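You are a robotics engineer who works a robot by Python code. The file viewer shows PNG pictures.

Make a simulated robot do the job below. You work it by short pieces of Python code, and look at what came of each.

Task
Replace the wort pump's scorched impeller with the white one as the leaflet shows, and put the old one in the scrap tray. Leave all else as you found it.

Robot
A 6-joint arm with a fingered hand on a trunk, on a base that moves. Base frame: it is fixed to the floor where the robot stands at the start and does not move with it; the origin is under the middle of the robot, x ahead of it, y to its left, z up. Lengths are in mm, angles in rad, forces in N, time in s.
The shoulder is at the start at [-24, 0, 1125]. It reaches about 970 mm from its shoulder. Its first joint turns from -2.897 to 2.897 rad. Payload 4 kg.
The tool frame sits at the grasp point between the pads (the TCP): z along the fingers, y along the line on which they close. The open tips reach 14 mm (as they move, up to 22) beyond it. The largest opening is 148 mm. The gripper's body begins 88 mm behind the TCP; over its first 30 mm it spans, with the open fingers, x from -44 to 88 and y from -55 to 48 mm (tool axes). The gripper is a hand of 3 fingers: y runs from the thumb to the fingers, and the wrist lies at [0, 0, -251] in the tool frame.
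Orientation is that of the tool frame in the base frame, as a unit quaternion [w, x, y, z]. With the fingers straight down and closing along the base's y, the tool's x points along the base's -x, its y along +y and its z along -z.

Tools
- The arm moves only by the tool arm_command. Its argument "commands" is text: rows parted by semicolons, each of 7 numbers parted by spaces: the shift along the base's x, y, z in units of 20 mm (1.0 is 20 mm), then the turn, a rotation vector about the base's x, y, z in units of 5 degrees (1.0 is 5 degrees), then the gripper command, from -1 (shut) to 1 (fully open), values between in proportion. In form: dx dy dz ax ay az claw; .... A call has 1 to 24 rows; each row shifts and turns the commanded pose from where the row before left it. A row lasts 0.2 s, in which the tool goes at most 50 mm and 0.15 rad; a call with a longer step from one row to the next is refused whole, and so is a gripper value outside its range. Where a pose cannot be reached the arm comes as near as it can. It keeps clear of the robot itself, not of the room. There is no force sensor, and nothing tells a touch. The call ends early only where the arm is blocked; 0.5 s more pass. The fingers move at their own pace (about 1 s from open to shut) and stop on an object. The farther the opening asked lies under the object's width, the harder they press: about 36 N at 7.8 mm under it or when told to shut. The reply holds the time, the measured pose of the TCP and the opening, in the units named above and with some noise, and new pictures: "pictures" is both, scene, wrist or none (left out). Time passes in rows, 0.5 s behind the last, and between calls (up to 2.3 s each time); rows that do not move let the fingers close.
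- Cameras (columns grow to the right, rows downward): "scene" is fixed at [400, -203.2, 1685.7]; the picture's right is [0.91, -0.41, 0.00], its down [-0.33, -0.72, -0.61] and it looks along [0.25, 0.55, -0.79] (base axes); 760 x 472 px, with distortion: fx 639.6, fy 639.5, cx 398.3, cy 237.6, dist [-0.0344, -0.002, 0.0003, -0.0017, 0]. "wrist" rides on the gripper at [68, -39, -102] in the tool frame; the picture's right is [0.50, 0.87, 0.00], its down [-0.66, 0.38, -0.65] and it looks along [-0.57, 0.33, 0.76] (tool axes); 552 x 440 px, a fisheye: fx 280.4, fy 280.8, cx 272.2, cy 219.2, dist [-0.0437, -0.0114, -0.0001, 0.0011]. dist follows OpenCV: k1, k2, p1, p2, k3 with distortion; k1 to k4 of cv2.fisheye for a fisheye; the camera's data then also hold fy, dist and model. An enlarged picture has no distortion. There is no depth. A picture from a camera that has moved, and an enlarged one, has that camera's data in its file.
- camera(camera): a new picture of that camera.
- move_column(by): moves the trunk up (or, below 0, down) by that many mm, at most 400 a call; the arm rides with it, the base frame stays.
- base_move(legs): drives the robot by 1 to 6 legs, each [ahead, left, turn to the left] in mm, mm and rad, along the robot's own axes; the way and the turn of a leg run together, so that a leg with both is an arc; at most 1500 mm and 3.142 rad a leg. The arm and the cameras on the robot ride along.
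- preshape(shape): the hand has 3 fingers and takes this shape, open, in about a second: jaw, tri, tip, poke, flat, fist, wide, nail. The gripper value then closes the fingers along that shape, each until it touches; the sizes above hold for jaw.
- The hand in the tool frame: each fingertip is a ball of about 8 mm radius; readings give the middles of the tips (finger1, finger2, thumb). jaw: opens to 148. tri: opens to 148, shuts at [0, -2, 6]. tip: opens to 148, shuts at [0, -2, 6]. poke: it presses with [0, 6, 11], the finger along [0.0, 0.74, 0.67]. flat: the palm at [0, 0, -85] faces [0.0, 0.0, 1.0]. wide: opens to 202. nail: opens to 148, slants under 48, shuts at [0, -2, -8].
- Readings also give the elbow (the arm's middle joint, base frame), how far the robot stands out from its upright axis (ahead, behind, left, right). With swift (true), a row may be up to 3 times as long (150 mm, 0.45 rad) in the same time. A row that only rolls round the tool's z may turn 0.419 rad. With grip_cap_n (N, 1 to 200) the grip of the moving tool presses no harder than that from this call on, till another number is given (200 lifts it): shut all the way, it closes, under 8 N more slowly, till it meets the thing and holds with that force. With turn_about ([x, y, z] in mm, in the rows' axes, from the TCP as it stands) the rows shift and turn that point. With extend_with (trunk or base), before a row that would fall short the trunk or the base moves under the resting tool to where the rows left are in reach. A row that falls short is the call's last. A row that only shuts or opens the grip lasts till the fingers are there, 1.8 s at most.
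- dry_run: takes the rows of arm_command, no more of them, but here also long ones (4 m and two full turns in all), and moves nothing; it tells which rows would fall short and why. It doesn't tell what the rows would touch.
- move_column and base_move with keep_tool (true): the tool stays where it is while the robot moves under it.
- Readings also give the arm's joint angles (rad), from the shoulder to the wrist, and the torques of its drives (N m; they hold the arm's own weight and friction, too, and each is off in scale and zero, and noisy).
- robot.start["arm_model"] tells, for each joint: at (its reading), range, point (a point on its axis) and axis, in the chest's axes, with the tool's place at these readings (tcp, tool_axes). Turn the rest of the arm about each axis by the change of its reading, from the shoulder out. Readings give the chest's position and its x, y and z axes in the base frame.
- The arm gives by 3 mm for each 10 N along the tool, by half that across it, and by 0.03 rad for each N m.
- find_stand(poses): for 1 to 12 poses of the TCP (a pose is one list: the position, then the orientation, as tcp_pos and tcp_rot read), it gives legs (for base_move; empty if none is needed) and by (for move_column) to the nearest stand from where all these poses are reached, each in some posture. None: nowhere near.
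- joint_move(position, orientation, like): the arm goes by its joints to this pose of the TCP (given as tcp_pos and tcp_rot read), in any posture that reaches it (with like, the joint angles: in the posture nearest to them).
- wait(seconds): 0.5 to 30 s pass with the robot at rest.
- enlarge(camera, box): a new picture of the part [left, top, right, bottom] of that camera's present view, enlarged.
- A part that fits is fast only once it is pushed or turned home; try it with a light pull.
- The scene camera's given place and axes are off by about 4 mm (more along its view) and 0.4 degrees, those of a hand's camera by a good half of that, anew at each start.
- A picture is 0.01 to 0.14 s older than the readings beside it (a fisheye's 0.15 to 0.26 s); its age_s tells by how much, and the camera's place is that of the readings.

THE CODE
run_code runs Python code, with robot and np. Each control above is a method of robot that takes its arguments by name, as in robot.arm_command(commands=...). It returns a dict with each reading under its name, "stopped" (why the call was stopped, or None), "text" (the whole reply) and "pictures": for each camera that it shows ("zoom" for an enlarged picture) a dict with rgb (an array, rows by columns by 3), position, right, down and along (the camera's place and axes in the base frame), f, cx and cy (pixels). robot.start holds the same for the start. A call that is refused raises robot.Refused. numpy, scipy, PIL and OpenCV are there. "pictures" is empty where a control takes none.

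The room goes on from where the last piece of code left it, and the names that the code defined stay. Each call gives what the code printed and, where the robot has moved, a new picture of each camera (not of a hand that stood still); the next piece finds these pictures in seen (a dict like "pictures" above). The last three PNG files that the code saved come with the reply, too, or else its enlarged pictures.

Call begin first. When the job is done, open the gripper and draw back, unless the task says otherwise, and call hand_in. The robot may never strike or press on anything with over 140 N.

Request:
begin()

```text
The code runs in /workdir/runs/start0.
clock: 0.0
tcp_pos: [414.4, -84.3, 1091.7]
tcp_rot: [0.0, 0.0, 1.0, 0.0]
grip_width: 147.7
shape: jaw
fingertips: [[70.8, 41.3, 5.6], [-71.3, 40.4, 5.4], [-0.4, -81.6, 5.9]]
joint angles: [0.202, 0.112, 0.0, 1.841, 0.03, 1.059, -1.785]
joint torques: [0.34, -14.5, 0.31, -6.85, -0.06, 0.03, 0.09]
elbow: [100.7, -18.6, 1480.0]
trunk travel left (down, up): [-275.0, 42.0]
robot x, y, heading: [-2.3, 1.6, -0.004]
stands out: [497.0, 278.0, 386.0, 260.0]
chest position: [-53.7, -0.5, 1129.3]
chest axes: [[0.9912, 0.0, -0.1322], [0.0, 1.0, 0.0], [0.1322, 0.0, 0.9912]]
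at 0 s; pictures: scene, wrist
```

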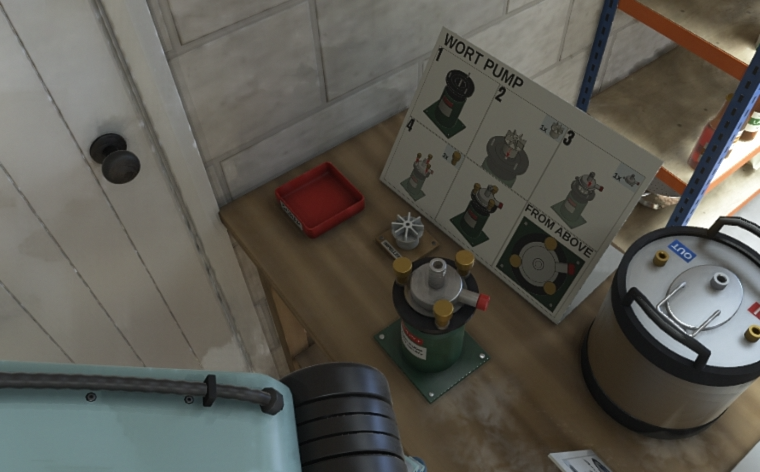

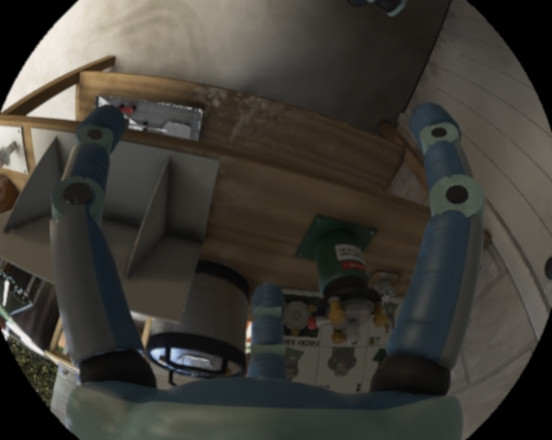

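```python
from PIL import Image
import json
def sv(r,name,k='zoom'):
    Image.fromarray(r['pictures'][k]['rgb']).save(name)
r=robot.enlarge(camera='scene',box=[370,20,670,330]); sv(r,'a.png')
print(r['text']); print({k:v for k,v in r['pictures']['zoom'].items() if k!='rgb'}, r['pictures']['zoom']['rgb'].shape)
r=robot.enlarge(camera='scene',box=[360,230,520,410]); sv(r,'b.png')
r=robot.enlarge(camera='scene',box=[260,150,450,280]); sv(r,'c.png')
print({k:v for k,v in robot.start.items() if k!='pictures'})
for c in robot.start['pictures']: print({k:v for k,v in robot.start['pictures'][c].items() if k!='rgb'})
```

```text
1.51 times; it has an f, cx and cy of its own
{'position': array([ 400. , -203.2, 1685.7]), 'right': array([ 0.9108, -0.4129,  0.    ]), 'down': array([-0.3278, -0.723 , -0.6081]), 'along': array([ 0.2511,  0.5539, -0.7939]), 'f': 964.0, 'cx': 193.7, 'cy': 332.1, 'age_s': 0.085} (473, 760, 3)
{'stopped': None, 'text': 'clock: 0.0\ntcp_pos: [414.4, -84.3, 1091.7]\ntcp_rot: [0.0, 0.0, 1.0, 0.0]\ngrip_width: 147.7\nshape: jaw\nfingertips: [[70.8, 41.3, 5.6], [-71.3, 40.4, 5.4], [-0.4, -81.6, 5.9]]\njoint angles: [0.202, 0.112, 0.0, 1.841, 0.03, 1.059, -1.785]\njoint torques: [0.34, -14.5, 0.31, -6.85, -0.06, 0.03, 0.09]\nelbow: [100.7, -18.6, 1480.0]\ntrunk travel left (down, up): [-275.0, 42.0]\nrobot x, y, heading: [-2.3, 1.6, -0.004]\nstands out: [497.0, 278.0, 386.0, 260.0]\nchest position: [-53.7, -0.5, 1129.3]\nchest axes: [[0.9912, 0.0, -0.1322], [0.0, 1.0, 0.0], [0.1322, 0.0, 0.9912]]', 'clock': 0.0, 'tcp_pos': [414.4, -84.3, 1091.7], 'tcp_rot': [0.0, 0.0, 1.0, 0.0], 'grip_width': 147.7, 'shape': 'jaw', 'fingertips': [[70.8, 41.3, 5.6], [-71.3, 40.4, 5.4], [-0.4, -81.6, 5.9]], 'joint angles': [0.202, 0.112, 0.0, 1.841, 0.03, 1.059, -1.785], 'joint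 torques': [0.34, -14.5, 0.31, -6.85, -0.06, 0.03, 0.09], 'elbow': [100.7, -18.6, 1480.0], 'trunk travel left (down, up)': [-275.0, 42.0], 'robot x, y, heading': [-2.3, 1.6, -0.004], 'stands out': [497.0, 278.0, 386.0, 260.0], 'chest position': [-53.7, -0.5, 1129.3], 'chest axes': [[0.9912, 0.0, -0.1322], [0.0, 1.0, 0.0], [0.1322, 0.0, 0.9912]], 'arm_model': {'at': [0.20176, 0.11118, 0.0, 1.84185, 0.03037, 1.05854, -1.78582], 'range': [[-2.86234, 2.86234], [-1.46608, 2.05949], [0.0, 0.0], [0.03491, 2.56563], [-2.86234, 2.86234], [-2.00713, 2.00713], [-3.00197, 3.00197]], 'point': [[30.0, 0.0, -167.5], [30.0, 0.0, 0.0], [42.2, -2.5, 111.6], [107.7, -15.9, 367.9], [222.1, -39.3, 361.9], [435.8, -83.0, 274.3], [445.1, -83.0, 204.9]], 'axis': [[0.0, 0.0, -1.0], [0.2004, 0.9797, 0.0], [0.0, 0.0, 0.0], [0.2004, 0.9797, 0.0], [0.909, -0.1859, -0.3729], [0.2114, 0.977, 0.0282], [0.1325, -0.0001, -0.9912]], 'slides': [False, False, False, False, False, False, False], 'tcp': [469.0, -83.0, 25.8], 'tool_axes': [[-0.9912, -0.0001, -0.1325], [-0.0001, 1.0, -0.0001], [0.1325, -0.0001, -0.9912]]}}
{'position': array([ 400. , -203.2, 1685.7]), 'right': array([ 0.9108, -0.4129,  0.    ]), 'down': array([-0.3278, -0.723 , -0.6081]), 'along': array([ 0.2511,  0.5539, -0.7939]), 'f': 639.6, 'cx': 398.3, 'cy': 237.6, 'fy': 639.5, 'dist': array([-0.0344, -0.002 ,  0.0003, -0.0017,  0.    ]), 'model': 'radial', 'age_s': 0.085}
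{'position': array([ 346.6, -120.3, 1194.4]), 'right': array([-5.001e-01,  8.660e-01, -2.000e-04]), 'down': array([0.6548, 0.3782, 0.6544]), 'along': array([ 0.5668,  0.3271, -0.7561]), 'f': 280.4, 'cx': 272.2, 'cy': 219.2, 'fy': 280.8, 'dist': array([-0.0437, -0.0114, -0.0001,  0.0011]), 'model': 'fisheye', 'age_s': 0.176}
at 0 s; pictures: a.png, b.png, c.png
```

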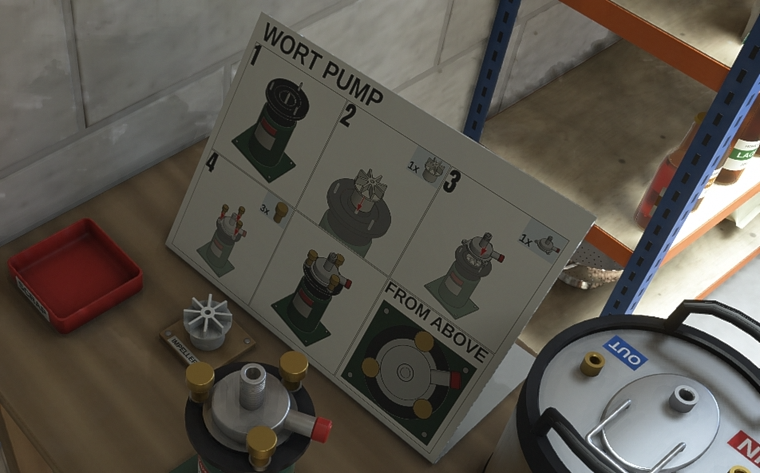

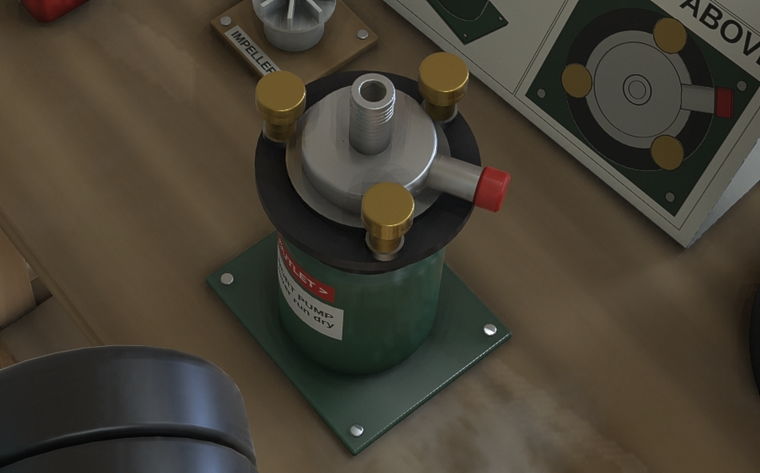

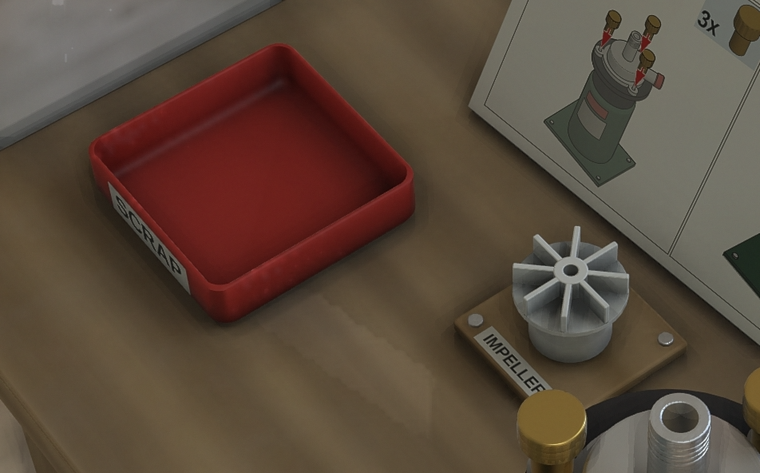

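```python
r=robot.enlarge(camera='scene',box=[410,40,520,150]); sv(r,'a.png')
r=robot.enlarge(camera='scene',box=[470,95,580,195]); sv(r,'b.png')
r=robot.enlarge(camera='scene',box=[540,140,650,240]); sv(r,'c.png')
```

```text
at 0 s; pictures: a.png, b.png, c.png
```

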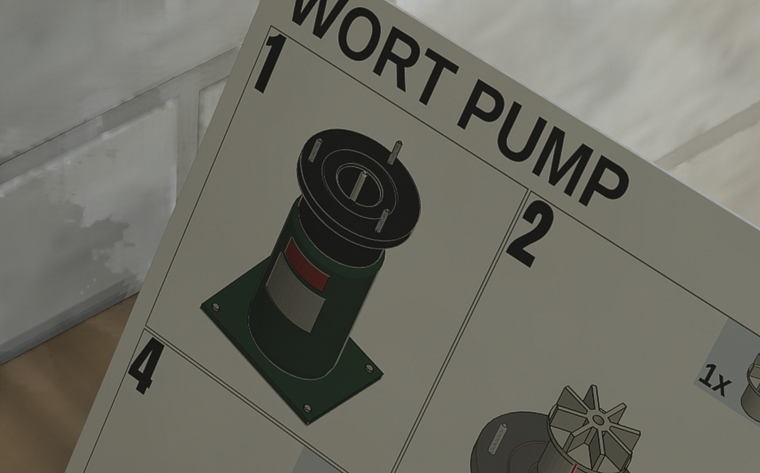

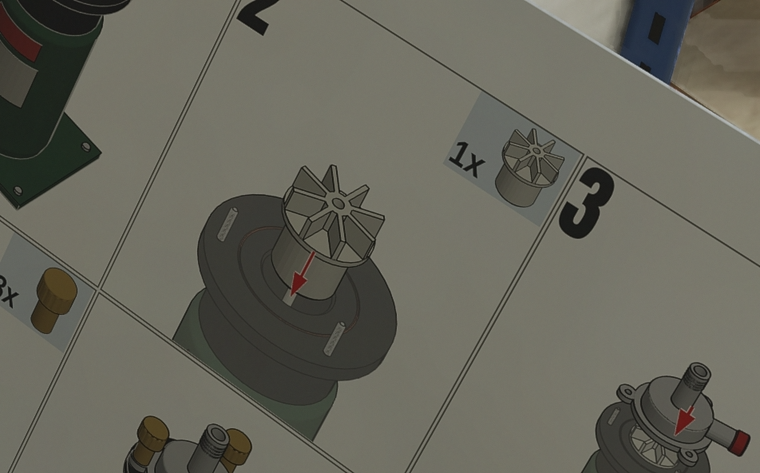

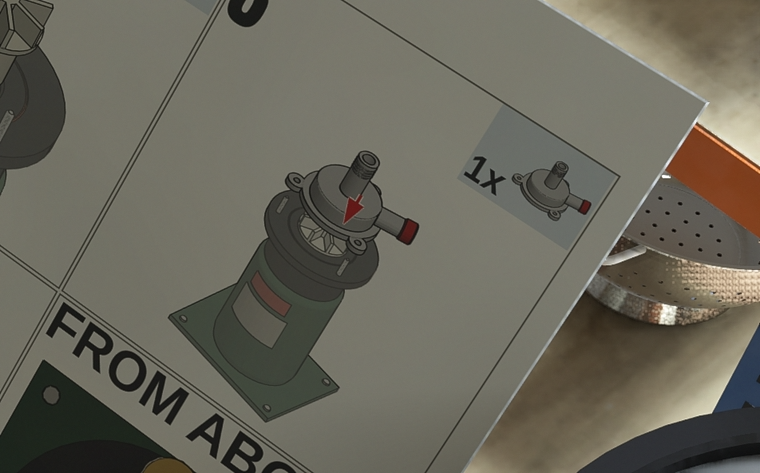

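```python
r=robot.enlarge(camera='scene',box=[380,125,480,215]); sv(r,'a.png')
r=robot.enlarge(camera='scene',box=[430,170,530,260]); sv(r,'b.png')
r=robot.enlarge(camera='scene',box=[485,200,605,320]); sv(r,'c.png')
```

```text
at 0 s; pictures: a.png, b.png, c.png
```

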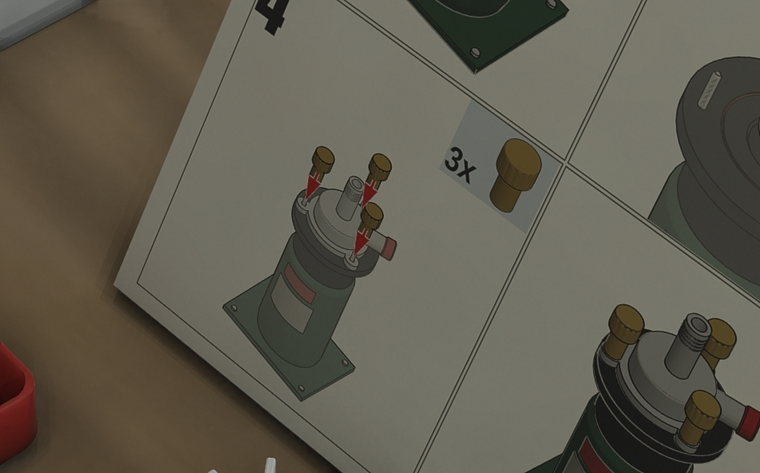

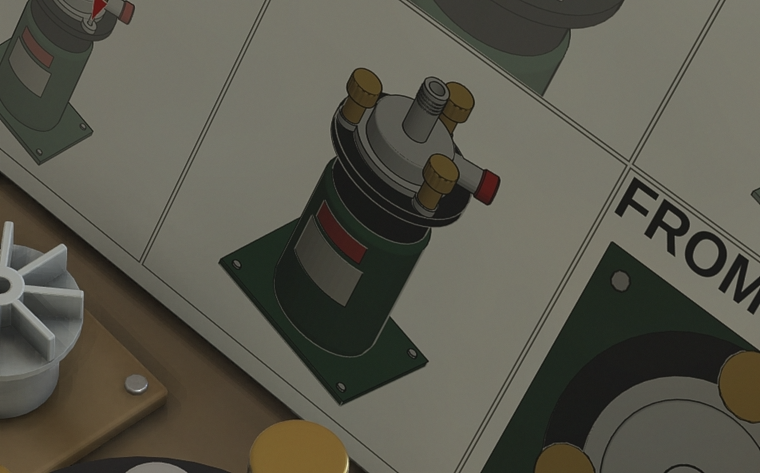

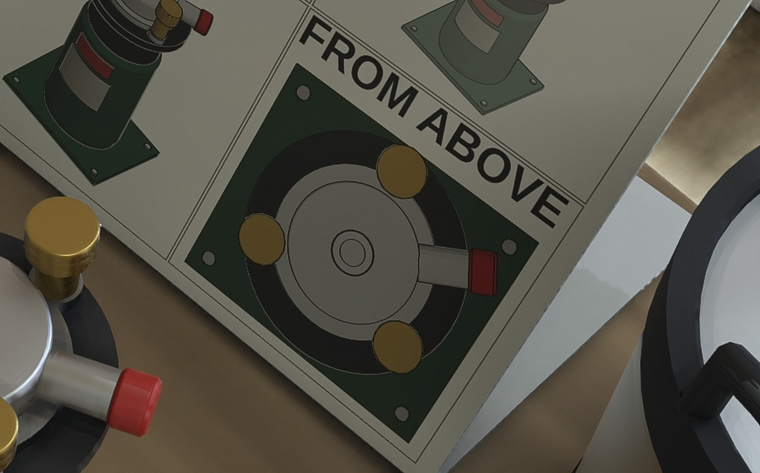

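```python
import cv2
from scipy.spatial.transform import Rotation as R
def ray(p,u,v):
    f=p['f']; fy=p.get('fy',f)
    K=np.array([[f,0,p['cx']],[0,fy,p['cy']],[0,0,1.]])
    pt=np.array([[[u,v]]],float)
    m=p.get('model')
    if m=='fisheye': x,y=cv2.fisheye.undistortPoints(pt,K,np.array(p['dist'],float))[0,0]
    elif m=='radial': x,y=cv2.undistortPoints(pt,K,np.array(p['dist'],float))[0,0]
    else: x,y=(u-p['cx'])/f,(v-p['cy'])/fy
    d=np.array(p['right'])*x+np.array(p['down'])*y+np.array(p['along'])
    return np.array(p['position'],float),d/np.linalg.norm(d)
def proj(p,X):
    X=np.atleast_2d(np.array(X,float))-np.array(p['position'])
    c=np.stack([X@np.array(p['right']),X@np.array(p['down']),X@np.array(p['along'])],1)
    f=p['f']; fy=p.get('fy',f)
    K=np.array([[f,0,p['cx']],[0,fy,p['cy']],[0,0,1.]])
    m=p.get('model')
    if m=='fisheye': o=cv2.fisheye.projectPoints(c[None],np.zeros(3),np.zeros(3),K,np.array(p['dist'],float))[0].reshape(-1,2)
    elif m=='radial': o=cv2.projectPoints(c,np.zeros(3),np.zeros(3),K,np.array(p['dist'],float))[0].reshape(-1,2)
    else: o=np.stack([c[:,0]/c[:,2]*f+p['cx'],c[:,1]/c[:,2]*fy+p['cy']],1)
    return o
def tri(rs):
    A=np.zeros((3,3));b=np.zeros(3)
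    for o,d in rs:
        M=np.eye(3)-np.outer(d,d);A+=M;b+=M@o
    X=np.linalg.solve(A,b)
    return X,[round(float(np.linalg.norm(np.cross(X-o,d))),1) for o,d in rs]
def onz(p,u,v,z):
    o,d=ray(p,u,v); return o+d*(z-o[2])/d[2]
P={}
def zoom(cam,box,name):
    r=robot.enlarge(camera=cam,box=[int(b) for b in box]); p=r['pictures']['zoom']; P[name]=p
    Image.fromarray(p['rgb']).save(name+'.png'); return p
zoom('wrist',[280,200,420,370],'w0')
zoom('scene',[360,230,520,410],'s0')
print({k:v for k,v in P['w0'].items() if k!='rgb'})
```

```text
{'position': array([ 346.6, -120.3, 1194.4]), 'right': array([-5.001e-01,  8.660e-01, -2.000e-04]), 'down': array([0.6548, 0.3782, 0.6544]), 'along': array([ 0.5668,  0.3271, -0.7561]), 'f': 710.3, 'cx': 21.7, 'cy': 54.3, 'age_s': 0.176}
at 0 s; pictures: w0.png, s0.png
```

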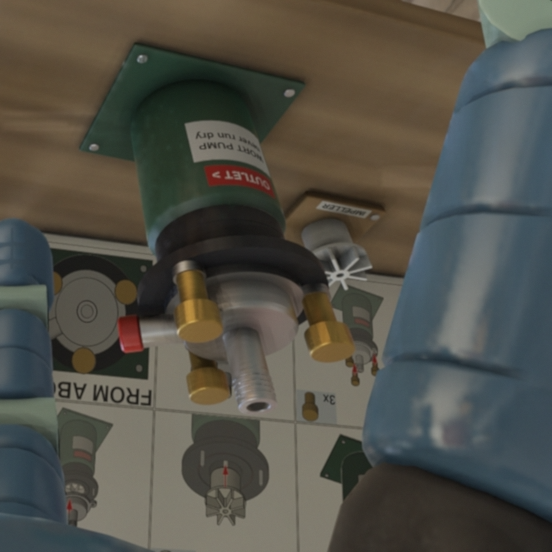

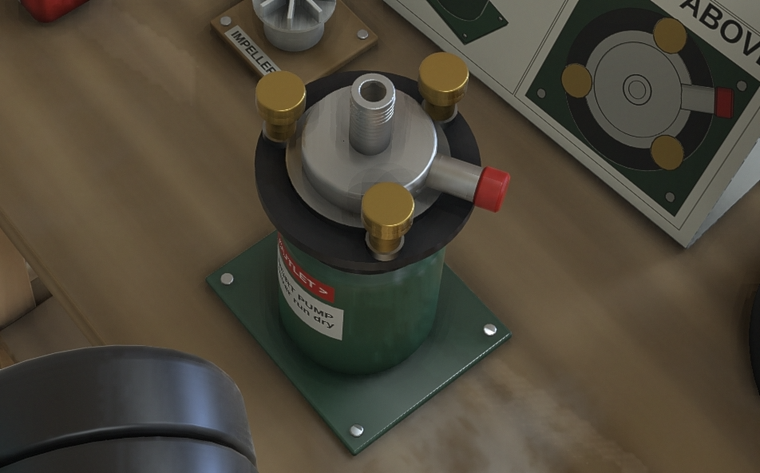

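```python
pairs={'inlet':((373,91),(258,406)),'nutA(front)':((388,204),(200,331)),'nutB(left)':((280,91),(331,350)),'nutC(back)':((443,73),(209,394)),
'scr front':((357,430),(142,59)),'scr left':((227,279),(290,93)),'scr right':((490,329),(94,147)),'red':((497,190),(124,334))}
for k,(a,b) in pairs.items():
    X,e=tri([ray(P['s0'],*a),ray(P['w0'],*b)]);print(k,X.round(1),e)
zoom('scene',[260,150,450,280],'s1')
X,e=tri([ray(P['s1'],571,270),ray(P['w0'],341,273)]);print('imp',X.round(1),e)
```

```text
inlet [ 637.3  200.8 1021.1] [0.6, 0.6]
nutA(front) [623.8 154.4 995. ] [0.5, 0.5]
nutB(left) [604.5 236.5 993.9] [0.4, 0.4]
nutC(back) [684.7 212.2 994.2] [0.2, 0.2]
scr front [606.  133.1 793.8] [0.5, 0.5]
scr left [575.9 250.9 796.7] [1.6, 1.6]
scr right [705.1 156.6 794.6] [0.0, 0.0]
red [685.9 151.3 969.6] [0.6, 0.6]
imp [691.2 404.8 843.7] [1.6, 1.6]
at 0 s; pictures: s1.png
```

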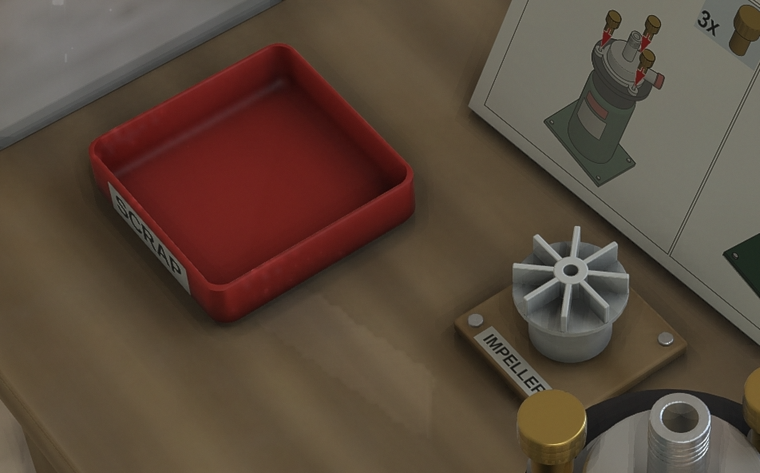

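```python
S=robot.start['pictures']['scene']
for k,(u,v,z) in {'table corner':(220,211,788),'table front edge':(300,330,788),'table edge2':(420,465,788),'wall edge':(400,113,788),'leaflet bl':(380,180,788),'leaflet br':(557,323,788),'keg base left':(583,355,788),'keg base':(660,437,788)}.items():
    print(k,onz(S,u,v,z).round())
for k,(u,v,z) in {'tray c1':(90,148,818),'c2':(280,43,818),'c3':(414,173,818),'c4':(213,291,818),'c4 bottom':(225,322,788),'imp plate l':(454,323,796),'plate r':(688,346,796)}.items():
    print(k,onz(P['s1'],u,v,z).round())
# sizes
def size(p,a,b,z): return np.linalg.norm(onz(p,*a,z)-onz(p,*b,z))
print('nut head',size(P['s0'],(362,205),(414,205),995),'inlet',size(P['s0'],(351,92),(396,92),1021),'cover body',size(P['s0'],(302,140),(437,140),982),'flange',size(P['s0'],(255,165),(482,165),955))
print('imp',size(P['s1'],(513,287),(630,287),835),size(P['s1'],(528,335),(612,335),805))
zoom('scene',[385,245,495,335],'s2')
zoom('scene',[370,200,450,270],'s3')
zoom('wrist',[300,280,400,360],'w1')
```

```text
table corner [412. 614. 788.]
table front edge [465. 319. 788.]
table edge2 [547.  47. 788.]
wall edge [822. 719. 788.]
leaflet bl [709. 563. 788.]
leaflet br [845. 160. 788.]
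keg base left [851.  95. 788.]
keg base [878. -62. 788.]
tray c1 [515. 592. 818.]
c2 [627. 621. 818.]
c3 [656. 510. 818.]
c4 [541. 481. 818.]
c4 bottom [545. 484. 788.]
imp plate l [644. 432. 796.]
plate r [740. 373. 796.]
nut head 24.94454755404301 inlet 21.81512412857396 cover body 67.84108155308746 flange 117.17825781622342
imp 54.574957332505754 39.92480704719512
at 0 s; pictures: s2.png, s3.png, w1.png
```

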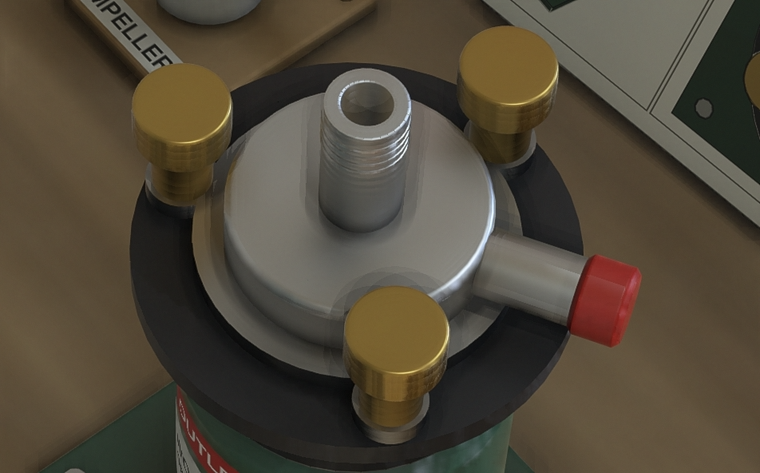

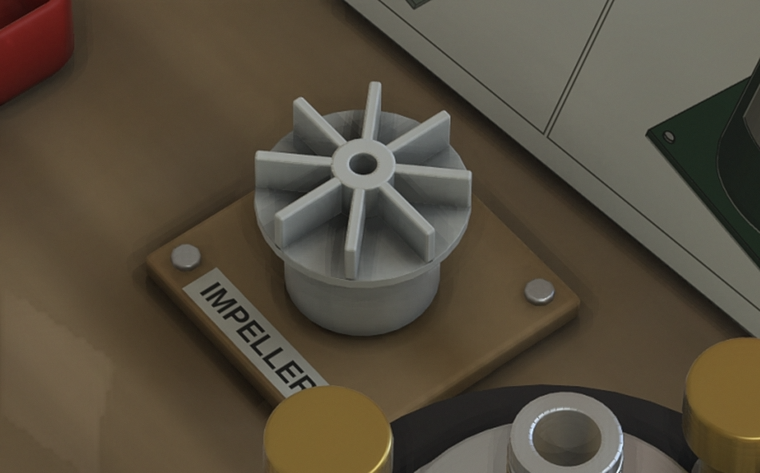

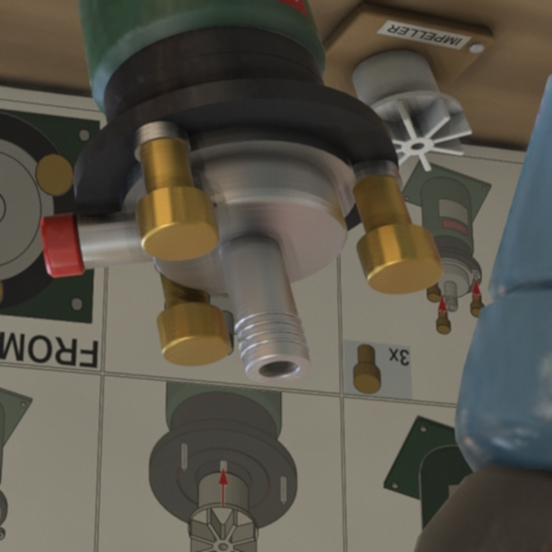

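```python
R0=R.from_quat([0,1,0,0])
ST={'r':robot.start,'g':1.0}
def rot_of(r):
    w,x,y,z=r['tcp_rot']; return R.from_quat([x,y,z,w])
def Rpsi(psi): return R.from_euler('z',psi,degrees=True)*R0
def quat(Rr):
    x,y,z,w=Rr.as_quat(); return [w,x,y,z]
CMD={'p':np.array(robot.start['tcp_pos']),'R':R0,'psi':0.0}
def g_of(w): return float(np.clip(w/148*2-1,-1,1))
def status(r=None):
    r=r or ST['r']
    Rm=rot_of(r); e=(Rm*CMD['R'].inv()).as_rotvec(degrees=True)
    print('t',r['clock'],'pos',r['tcp_pos'],'dpos',(np.array(r['tcp_pos'])-CMD['p']).round(1),'psi',round(CMD['psi'],1),'drot',e.round(2),'w',r['grip_width'],'stop',r['stopped'])
def send(rows,**kw):
    out=None
    for i in range(0,len(rows),24):
        s='; '.join(' '.join('%.5f'%x for x in row) for row in rows[i:i+24])
        out=robot.arm_command(commands=s,**kw); ST['r']=out
        if out['stopped']: print('STOPPED',out['text']); break
    return out
def mv(p=None,psi=None,w=None,step=25,astep=8,quiet=False,dp=None,**kw):
    if dp is not None: p=CMD['p']+np.array(dp,float)
    p=CMD['p'].copy() if p is None else np.array(p,float)
    dpsi=0 if psi is None else psi-CMD['psi']
    if w is not None: ST['g']=g_of(w)
    d=p-CMD['p']
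    n=max(1,int(np.ceil(np.linalg.norm(d)/step-1e-9)),int(np.ceil(abs(dpsi)/astep-1e-9)))
    rows=[list(d/n/20)+[0,0,dpsi/n/5,ST['g']]]*n
    r=send(rows,**kw)
    CMD['p']=p; CMD['psi']+=dpsi; CMD['R']=R.from_euler('z',dpsi,degrees=True)*CMD['R']
    if not quiet: status(r)
    if r['stopped']: raise RuntimeError('stopped: '+str(r['stopped']))
    return r
def grip(w,cap=None,n=1):
    ST['g']=g_of(w); kw={}
    if cap: kw['grip_cap_n']=cap
    r=send([[0,0,0,0,0,0,ST['g']]]*n,**kw); status(r); print('  tips',r['fingertips']); return r
for pos,ps in [([637,201,990],0),([637,201,990],-120),([691,405,830],0),([585,551,830],0),([560,330,820],0),([637,201,1100],60)]:
    print(pos,ps,robot.find_stand(poses=[pos+quat(Rpsi(ps))])['text'])
grip(40)
mv([414.4,-84.3,1130])
mv([600,170,1110],step=35)
print(ST['r']['text'])
```

```text
[637, 201, 990] 0 legs: [[150.0, 0.0, 0.0]]
by: 0.0
[637, 201, 990] -120 legs: [[150.0, 0.0, 0.0]]
by: 0.0
[691, 405, 830] 0 legs: [[225.0, 150.0, 0.0]]
by: 0.0
[585, 551, 830] 0 legs: [[225.0, 150.0, 0.0]]
by: 0.0
[560, 330, 820] 0 legs: [[75.0, 75.0, 0.0]]
by: 0.0
[637, 201, 1100] 60 legs: [[150.0, 75.0, 0.0]]
by: 0.0
t 2.5 pos [414.4, -84.3, 1091.7] dpos [0. 0. 0.] psi 0.0 drot [0. 0. 0.] w 35.6 stop None
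  tips [[17.9, 9.7, 3.5], [-17.6, 10.2, 4.0], [0.0, -24.6, 6.1]]
t 3.5 pos [413.4, -83.8, 1131.8] dpos [-1.   0.5  1.8] psi 0.0 drot [0. 0. 0.] w 39.3 stop None
t 6.0 pos [600.6, 172.7, 1112.9] dpos [0.6 2.7 2.9] psi 0.0 drot [-0.11  0.11  0.  ] w 39.4 stop None
clock: 6.0
tcp_pos: [600.6, 172.7, 1112.9]
tcp_rot: [-0.001, 0.0, 1.0, -0.001]
grip_width: 39.4
shape: jaw
fingertips: [[24.6, 14.0, 6.2], [-23.8, 14.4, 5.8], [-0.1, -28.2, 5.6]]
joint angles: [-0.286, 0.695, 0.0, 0.826, -0.038, 1.496, -1.285]
joint torques: [-0.33, -23.67, 0.13, -7.35, -0.01, 0.04, 0.01]
elbow: [263.6, 73.3, 1353.5]
joints allow a turn about the tool's z of: [4.189, -1.571]
trunk travel left (down, up): [-275.0, 42.0]
robot x, y, heading: [-2.3, 1.6, -0.004]
stands out: [663.0, 278.0, 386.0, 260.0]
chest position: [-53.6, -0.5, 1129.3]
chest axes: [[0.9912, 0.0, -0.1322], [0.0, 1.0, 0.0], [0.1322, 0.0, 0.9912]]
at 6 s; pictures: scene, wrist
```

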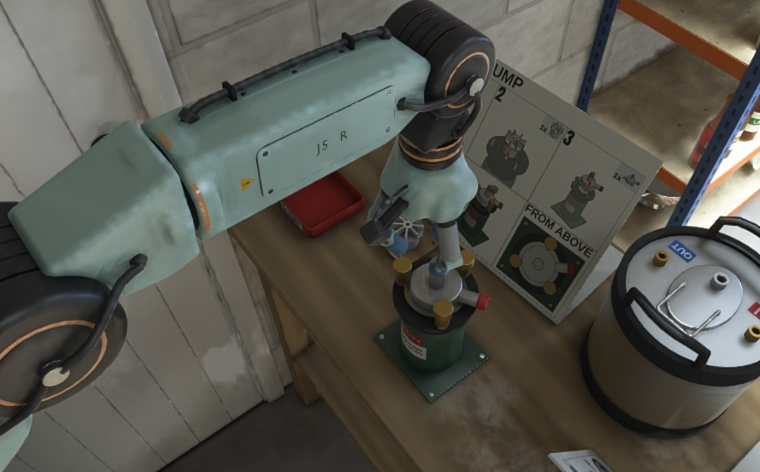

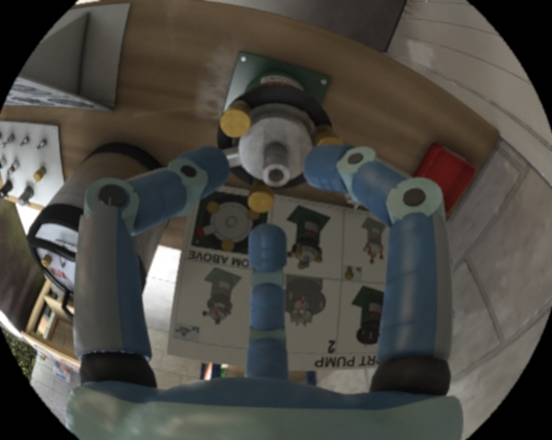

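```python
r=robot.base_move(legs=[[0,0,0.235],[180,10,0]],keep_tool=True); ST['r']=r
print(r['text'])
print({k:v for k,v in r['pictures']['scene'].items() if k!='rgb'})
```

```text
clock: 12.3
tcp_pos: [601.2, 173.3, 1113.0]
tcp_rot: [0.001, -0.002, 1.0, 0.0]
grip_width: 39.4
shape: jaw
fingertips: [[24.6, 14.0, 6.2], [-23.8, 14.4, 5.8], [-0.1, -28.2, 5.6]]
joint angles: [-0.038, 0.145, 0.0, 1.731, -0.007, 1.133, -1.299]
joint torques: [0.03, -14.81, 0.47, -7.47, -0.1, 0.1, -0.03]
elbow: [281.5, 81.4, 1474.4]
trunk travel left (down, up): [-275.0, 42.0]
robot x, y, heading: [174.2, 52.4, 0.239]
stands out: [511.0, 278.0, 387.0, 260.0]
chest position: [119.6, 40.1, 1129.3]
chest axes: [[0.9636, 0.2323, -0.1324], [-0.2345, 0.9721, -0.0005], [0.1286, 0.0316, 0.9912]]
{'position': array([ 400. , -203.2, 1685.7]), 'right': array([ 0.9108, -0.4129,  0.    ]), 'down': array([-0.3278, -0.723 , -0.6081]), 'along': array([ 0.2511,  0.5539, -0.7939]), 'f': 639.6, 'cx': 398.3, 'cy': 237.6, 'fy': 639.5, 'dist': array([-0.0344, -0.002 ,  0.0003, -0.0017,  0.    ]), 'model': 'radial', 'age_s': 0.086}
at 12 s; pictures: scene, wrist
```

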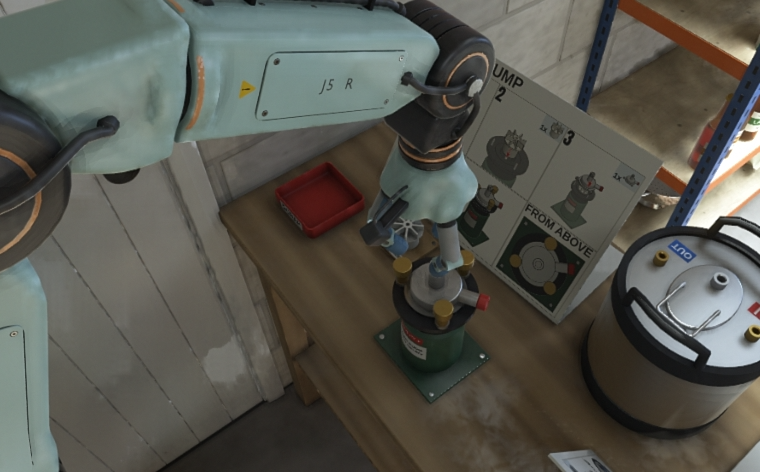

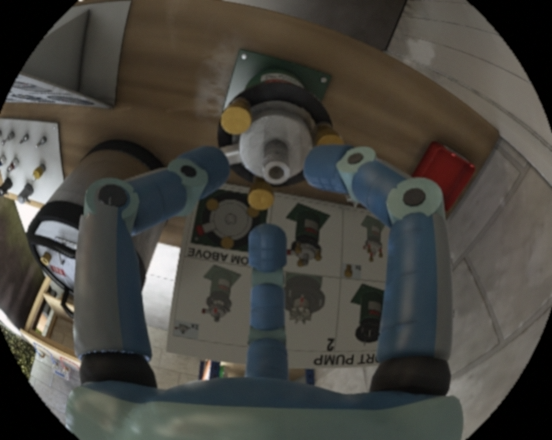

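```python
for pos,ps in [([637,201,990],0),([637,201,990],-120),([691,405,830],0),([585,551,830],0),([560,330,820],0),([637,201,1100],60)]:
    print(pos,ps,robot.find_stand(poses=[pos+quat(Rpsi(ps))])['text'].replace('\n',' '))
W=seen['wrist']; r=ST['r']; Rm=rot_of(r); T=np.array(r['tcp_pos'])
def totool(p,u,v,r):
    o,d=ray(p,u,v); Rm=rot_of(r); return Rm.inv().apply(o-np.array(r['tcp_pos'])),Rm.inv().apply(d)
for k,(u,v),x in [('dip',(188,172),8),('pip',(112,199),9),('mcp',(118,385),10),('tip',(208,168),0)]:
    o,d=totool(W,u,v,r); print(k,(o+d*(x-o[0])/d[0]).round(1))
print(proj(W,T+Rm.apply(r['fingertips'])))
zoom('wrist',[60,60,460,400],'w2')
zoom('scene',[340,160,520,340],'s4')
```

```text
[637, 201, 990] 0 legs: [] by: 0.0
[637, 201, 990] -120 legs: [] by: 0.0
[691, 405, 830] 0 legs: [[75.0, 0.0, 0.0]] by: 0.0
[585, 551, 830] 0 legs: [[75.0, 75.0, 0.0]] by: 0.0
[560, 330, 820] 0 legs: [] by: 0.0
[637, 201, 1100] 60 legs: [] by: 0.0
dip [  8.  -39.4 -16.2]
pip [  9.  -57.4 -45.2]
mcp [ 10.  -38.9 -93.1]
tip [  0.  -32.1   4.5]
[[324.60089203 169.24284194]
 [271.78229655 237.06727089]
 [216.23307181 170.41094485]]
at 12 s; pictures: scene, wrist, w2.png, s4.png
```

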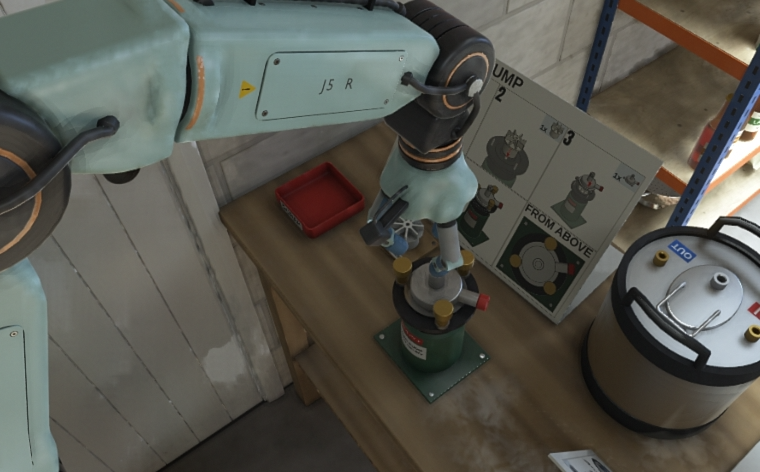

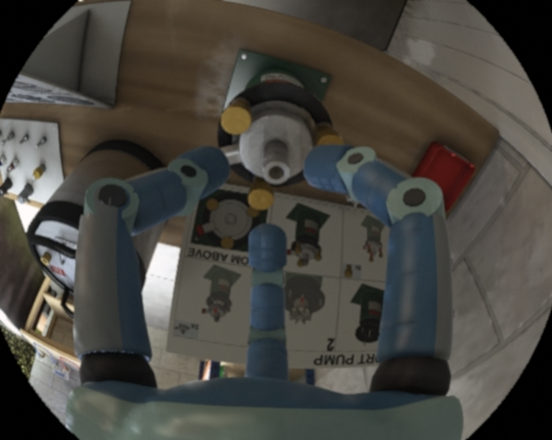

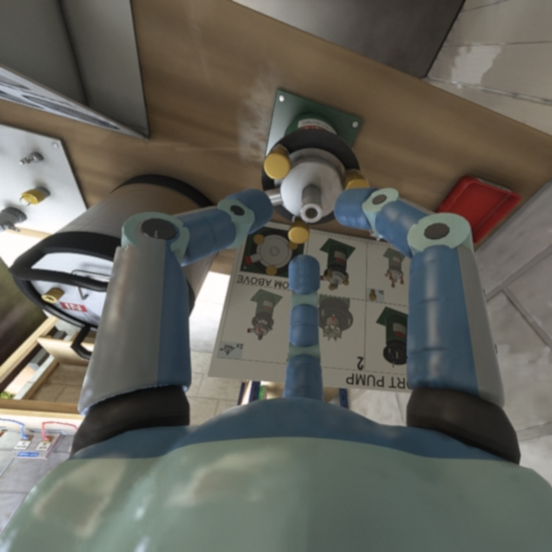

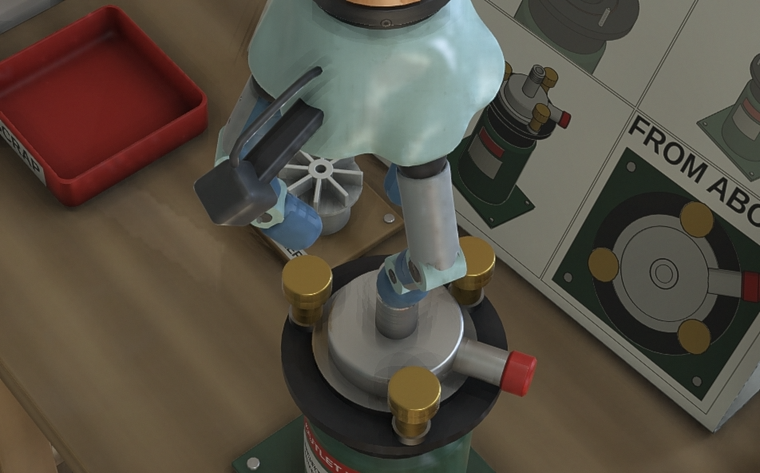

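```python
import time
CMD['p']=np.array(ST['r']['tcp_pos'])
for i in range(5):
    r=mv(); print(r['tcp_rot'],r['fingertips'])
for i in range(3):
    r=robot.wait(seconds=0.5); print(r['tcp_pos'],r['tcp_rot'],r['fingertips'])
r=robot.camera(camera='wrist'); print(r['text'])
for tgt in ([691,405,830],[585,551,840]):
    d=(np.array(tgt)-CMD['p'])/20
    print(robot.dry_run(commands='%f %f %f 0 0 0 0'%tuple(d))['text'])
```

```text
t 12.6 pos [600.2, 172.3, 1112.4] dpos [-1.  -1.  -0.6] psi 0.0 drot [ 0.   -0.11  0.23] w 39.4 stop None
[0.001, -0.002, 1.0, 0.0] [[24.6, 14.0, 6.2], [-23.8, 14.4, 5.8], [-0.1, -28.2, 5.6]]
t 12.9 pos [600.2, 172.4, 1112.4] dpos [-1.  -0.9 -0.6] psi 0.0 drot [ 0.   -0.11  0.23] w 39.4 stop None
[0.001, -0.002, 1.0, 0.0] [[24.6, 14.0, 6.2], [-23.8, 14.4, 5.8], [-0.1, -28.2, 5.6]]
t 13.2 pos [600.3, 172.5, 1112.4] dpos [-0.9 -0.8 -0.6] psi 0.0 drot [ 0.   -0.11  0.23] w 39.4 stop None
[0.001, -0.002, 1.0, 0.0] [[24.6, 14.0, 6.2], [-23.8, 14.4, 5.8], [-0.1, -28.2, 5.6]]
t 13.5 pos [600.3, 172.5, 1112.4] dpos [-0.9 -0.8 -0.6] psi 0.0 drot [ 0.   -0.11  0.23] w 39.4 stop None
[0.001, -0.002, 1.0, 0.0] [[24.6, 14.0, 6.2], [-23.8, 14.4, 5.8], [-0.1, -28.2, 5.6]]
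t 13.8 pos [600.3, 172.5, 1112.4] dpos [-0.9 -0.8 -0.6] psi 0.0 drot [ 0.   -0.11  0.23] w 39.4 stop None
[0.001, -0.002, 1.0, 0.0] [[24.6, 14.0, 6.2], [-23.8, 14.4, 5.8], [-0.1, -28.2, 5.6]]
[600.3, 172.5, 1112.4] [0.001, -0.002, 1.0, 0.0] [[24.6, 14.0, 6.2], [-23.8, 14.4, 5.8], [-0.1, -28.2, 5.6]]
[600.3, 172.5, 1112.4] [0.001, -0.002, 1.0, 0.0] [[24.6, 14.0, 6.2], [-23.8, 14.4, 5.8], [-0.1, -28.2, 5.6]]
[600.2, 172.5, 1112.4] [0.001, -0.002, 1.0, 0.0] [[24.6, 14.0, 6.2], [-23.8, 14.4, 5.8], [-0.1, -28.2, 5.6]]
taken
every row is in reach
fingertips at the last pose, as now bent (base frame): [[666.0, 418.0, 823.0], [714.0, 418.0, 824.0], [690.0, 376.0, 824.0]]
every row is in reach
fingertips at the last pose, as now bent (base frame): [[560.0, 564.0, 833.0], [608.0, 564.0, 834.0], [584.0, 522.0, 834.0]]
at 15 s; pictures: scene, wrist
```

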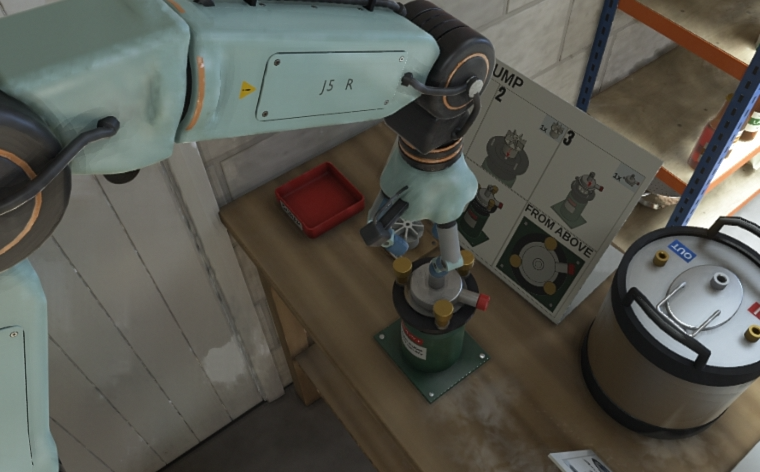

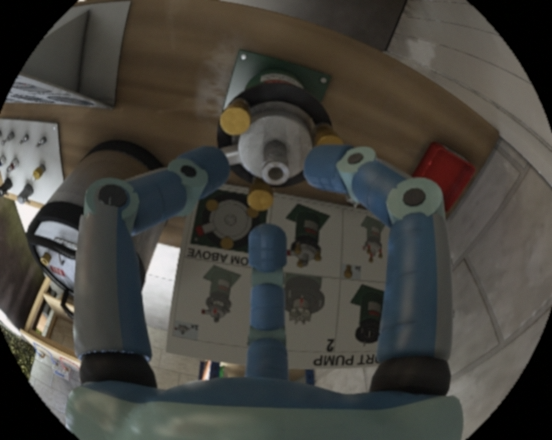

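```python
def settle(n=3,tol=0.3,rtol=0.15,quiet=False,axes=(1,1,1)):
    for i in range(n):
        r=ST['r']
        e=(CMD['p']-np.array(r['tcp_pos']))*np.array(axes); er=(CMD['R']*rot_of(r).inv()).as_rotvec(degrees=True)
        if np.abs(e).max()<tol and np.abs(er).max()<rtol*1.7: break
        er=np.where(np.abs(er)>rtol,er,0)
        if np.abs(e).max()>6: print('large error',e); break
        send([list(e/20)+list(er/5)+[ST['g']],[0,0,0,0,0,0,ST['g']]])
    if not quiet: status()
def hold(n=2):
    return send([[0,0,0,0,0,0,ST['g']]]*n)
RD={}
def look(cam,X,half,name):
    p=robot.camera(camera=cam)['pictures'][cam]
    u,v=proj(p,X)[0]; H,Wd=p['rgb'].shape[:2]
    hx=half if cam=='wrist' else half*1.6
    box=[max(0,u-hx),max(0,v-half),min(Wd,u+hx),min(H,v+half)]
    z=zoom(cam,box,name); RD[name]=ST['r']; return z
grip(148)
C0=np.array([637.5,201,990])
mv([637,201,1075]); hold(); settle()
look('wrist',C0,70,'v1')
mv(psi=-100); hold(); settle()
look('wrist',C0,70,'v2')
mv(psi=-200); hold(); settle()
look('wrist',C0,70,'v3')
```

```text
t 16.7 pos [600.3, 172.5, 1112.4] dpos [-0.9 -0.8 -0.6] psi 0.0 drot [ 0.   -0.11  0.23] w 146.4 stop None
  tips [[69.8, 41.3, 6.2], [-69.5, 41.3, 5.8], [0.0, -82.3, 6.3]]
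t 17.8 pos [636.5, 201.3, 1074.4] dpos [-0.5  0.3 -0.6] psi 0.0 drot [0.   0.   0.23] w 146.4 stop None
t 19.7 pos [635.4, 200.9, 1072.6] dpos [-1.6 -0.1 -2.4] psi 0.0 drot [-0.11  0.   -0.11] w 146.4 stop None
t 22.7 pos [634.0, 200.4, 1074.5] dpos [-3.  -0.6 -0.5] psi -100.0 drot [-0.16  0.01 -0.14] w 146.4 stop None
t 25.0 pos [635.5, 201.4, 1074.7] dpos [-1.5  0.4 -0.3] psi -100.0 drot [0.18 0.15 0.34] w 146.4 stop None
t 28.0 pos [637.2, 201.6, 1075.1] dpos [0.2 0.6 0.1] psi -200.0 drot [ 0.45 -0.08  0.19] w 146.4 stop None
t 30.0 pos [637.8, 202.3, 1075.6] dpos [0.8 1.3 0.6] psi -200.0 drot [-0.09  0.13 -0.04] w 146.4 stop None
at 30 s; pictures: scene, wrist, v1.png, v2.png, v3.png
```

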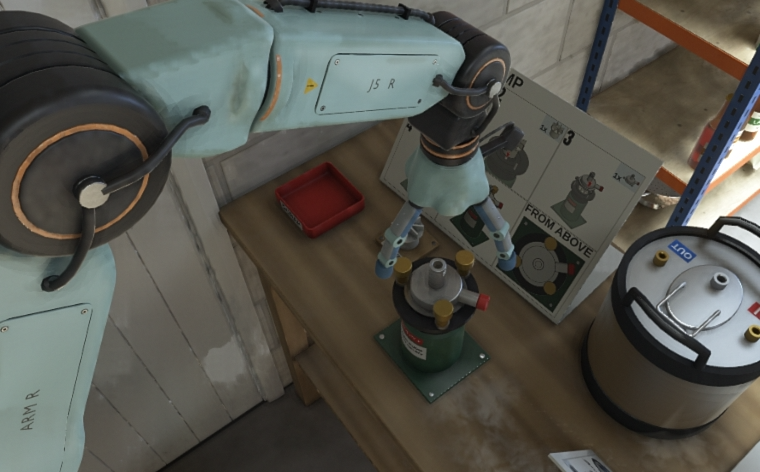

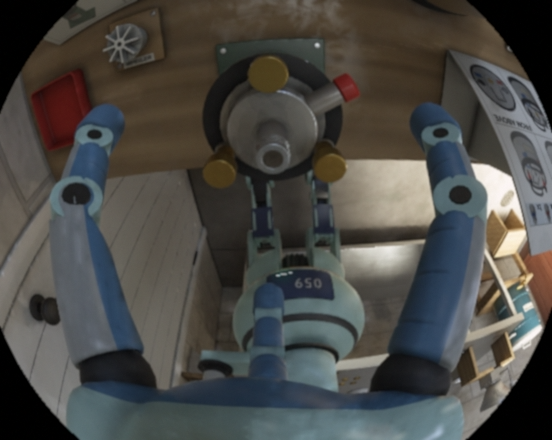

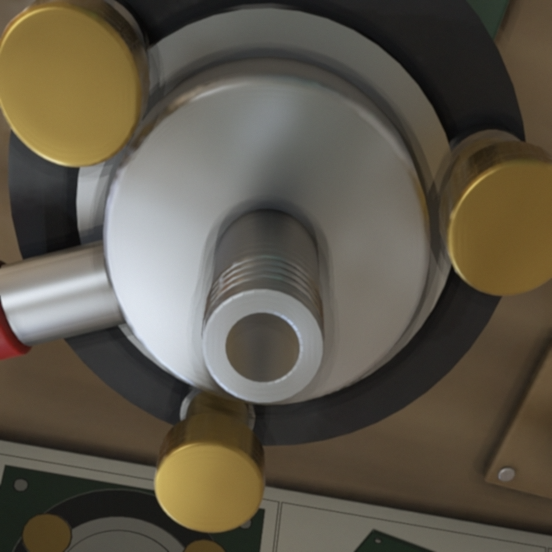

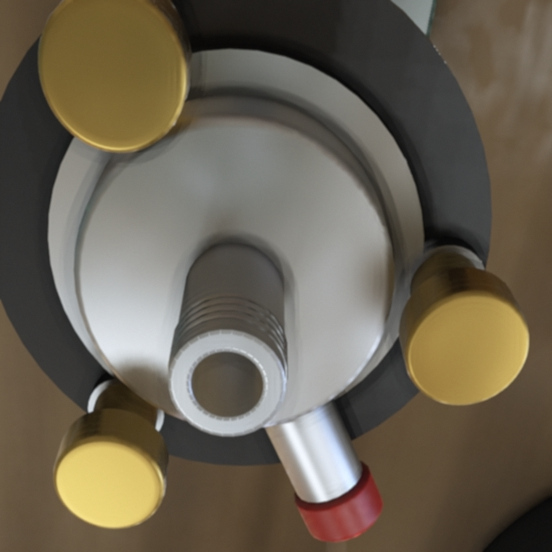

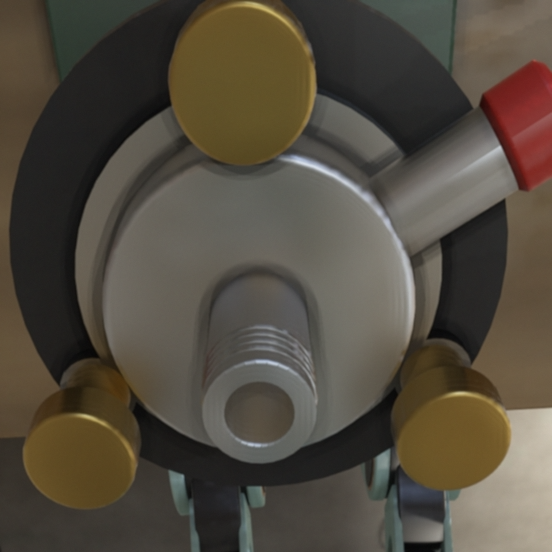

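```python
obs={'inlet':{'v1':(263,346),'v2':(227,383),'v3':(259,413),'s2':(366,102)},
'A':{'v1':(68,86),'v2':(468,348),'v3':(452,440),'s2':(397,329)},
'B':{'v1':(512,228),'v2':(114,73),'v3':(80,460),'s2':(182,103)},
'C':{'v1':(209,487),'v2':(110,484),'v3':(241,85),'s2':(508,64)}}
obs['A']={'v1':(68,86),'v2':(114,73),'v3':(452,440),'s2':(397,329)}
for k in 'ABC':
    pass
Xn={'inlet':[637.3,200.8,1021.1],'A':[623.8,154.4,995],'B':[604.5,236.5,994],'C':[684.7,212.2,994]}
for v in ['v1','v2','v3']:
    print(v,{k:proj(P[v],X)[0].round() for k,X in Xn.items()})
for ax in range(3):
    p0=np.array(ST['r']['tcp_pos']); out=[]
    for s in [1]*6+[-1]*6:
        row=[0]*6+[ST['g']]; row[ax]=s*0.5/20
        r=send([row]); out.append((np.array(r['tcp_pos'])-p0).round(1).tolist())
    print(ax,out)
status()
```

```text
v1 {'inlet': array([278., 384.]), 'A': array([ 90., 137.]), 'B': array([520., 269.]), 'C': array([223., 511.])}
v2 {'inlet': array([274., 382.]), 'A': array([149., 481.]), 'B': array([169.,  72.]), 'C': array([506., 346.])}
v3 {'inlet': array([276., 383.]), 'A': array([469., 416.]), 'B': array([ 91., 433.]), 'C': array([259.,  49.])}
0 [[-0.7, 0.3, -1.0], [0.9, -0.3, -1.5], [0.9, -0.2, -0.9], [1.6, 0.0, 0.5], [2.3, -0.3, -0.4], [3.7, 1.6, -1.6], [3.1, -0.9, -0.6], [1.3, -1.0, -1.0], [1.3, -1.0, -1.0], [1.4, -1.0, -1.0], [1.4, -1.0, -1.0], [0.0, -1.6, 0.0]]
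1 [[1.4, 1.6, -0.8], [0.6, 1.4, -0.2], [-0.3, 2.5, -1.1], [-0.3, 2.5, -1.1], [-0.8, 5.0, -0.7], [-0.8, 5.0, -0.6], [-0.1, 3.1, -1.6], [-0.1, 3.1, -1.5], [0.4, 3.0, -1.4], [0.1, 4.1, 0.2], [-0.1, 2.4, -0.4], [0.0, 2.4, -0.3]]
2 [[-0.1, 0.0, 0.0], [0.0, 0.0, 0.0], [0.4, -1.4, 1.8], [-1.7, -1.3, 2.0], [0.4, -0.9, 1.6], [0.4, -0.9, 1.5], [-1.0, -1.0, 3.0], [-0.1, -1.3, 1.1], [-0.2, -1.3, 1.1], [-0.1, -1.3, 1.1], [-1.2, -0.6, 0.5], [-1.3, -0.7, 0.5]]
t 44.9 pos [636.5, 202.4, 1075.8] dpos [-0.5  1.4  0.8] psi -200.0 drot [-0.09  0.13 -0.04] w 146.4 stop None
at 45 s; pictures: scene, wrist
```

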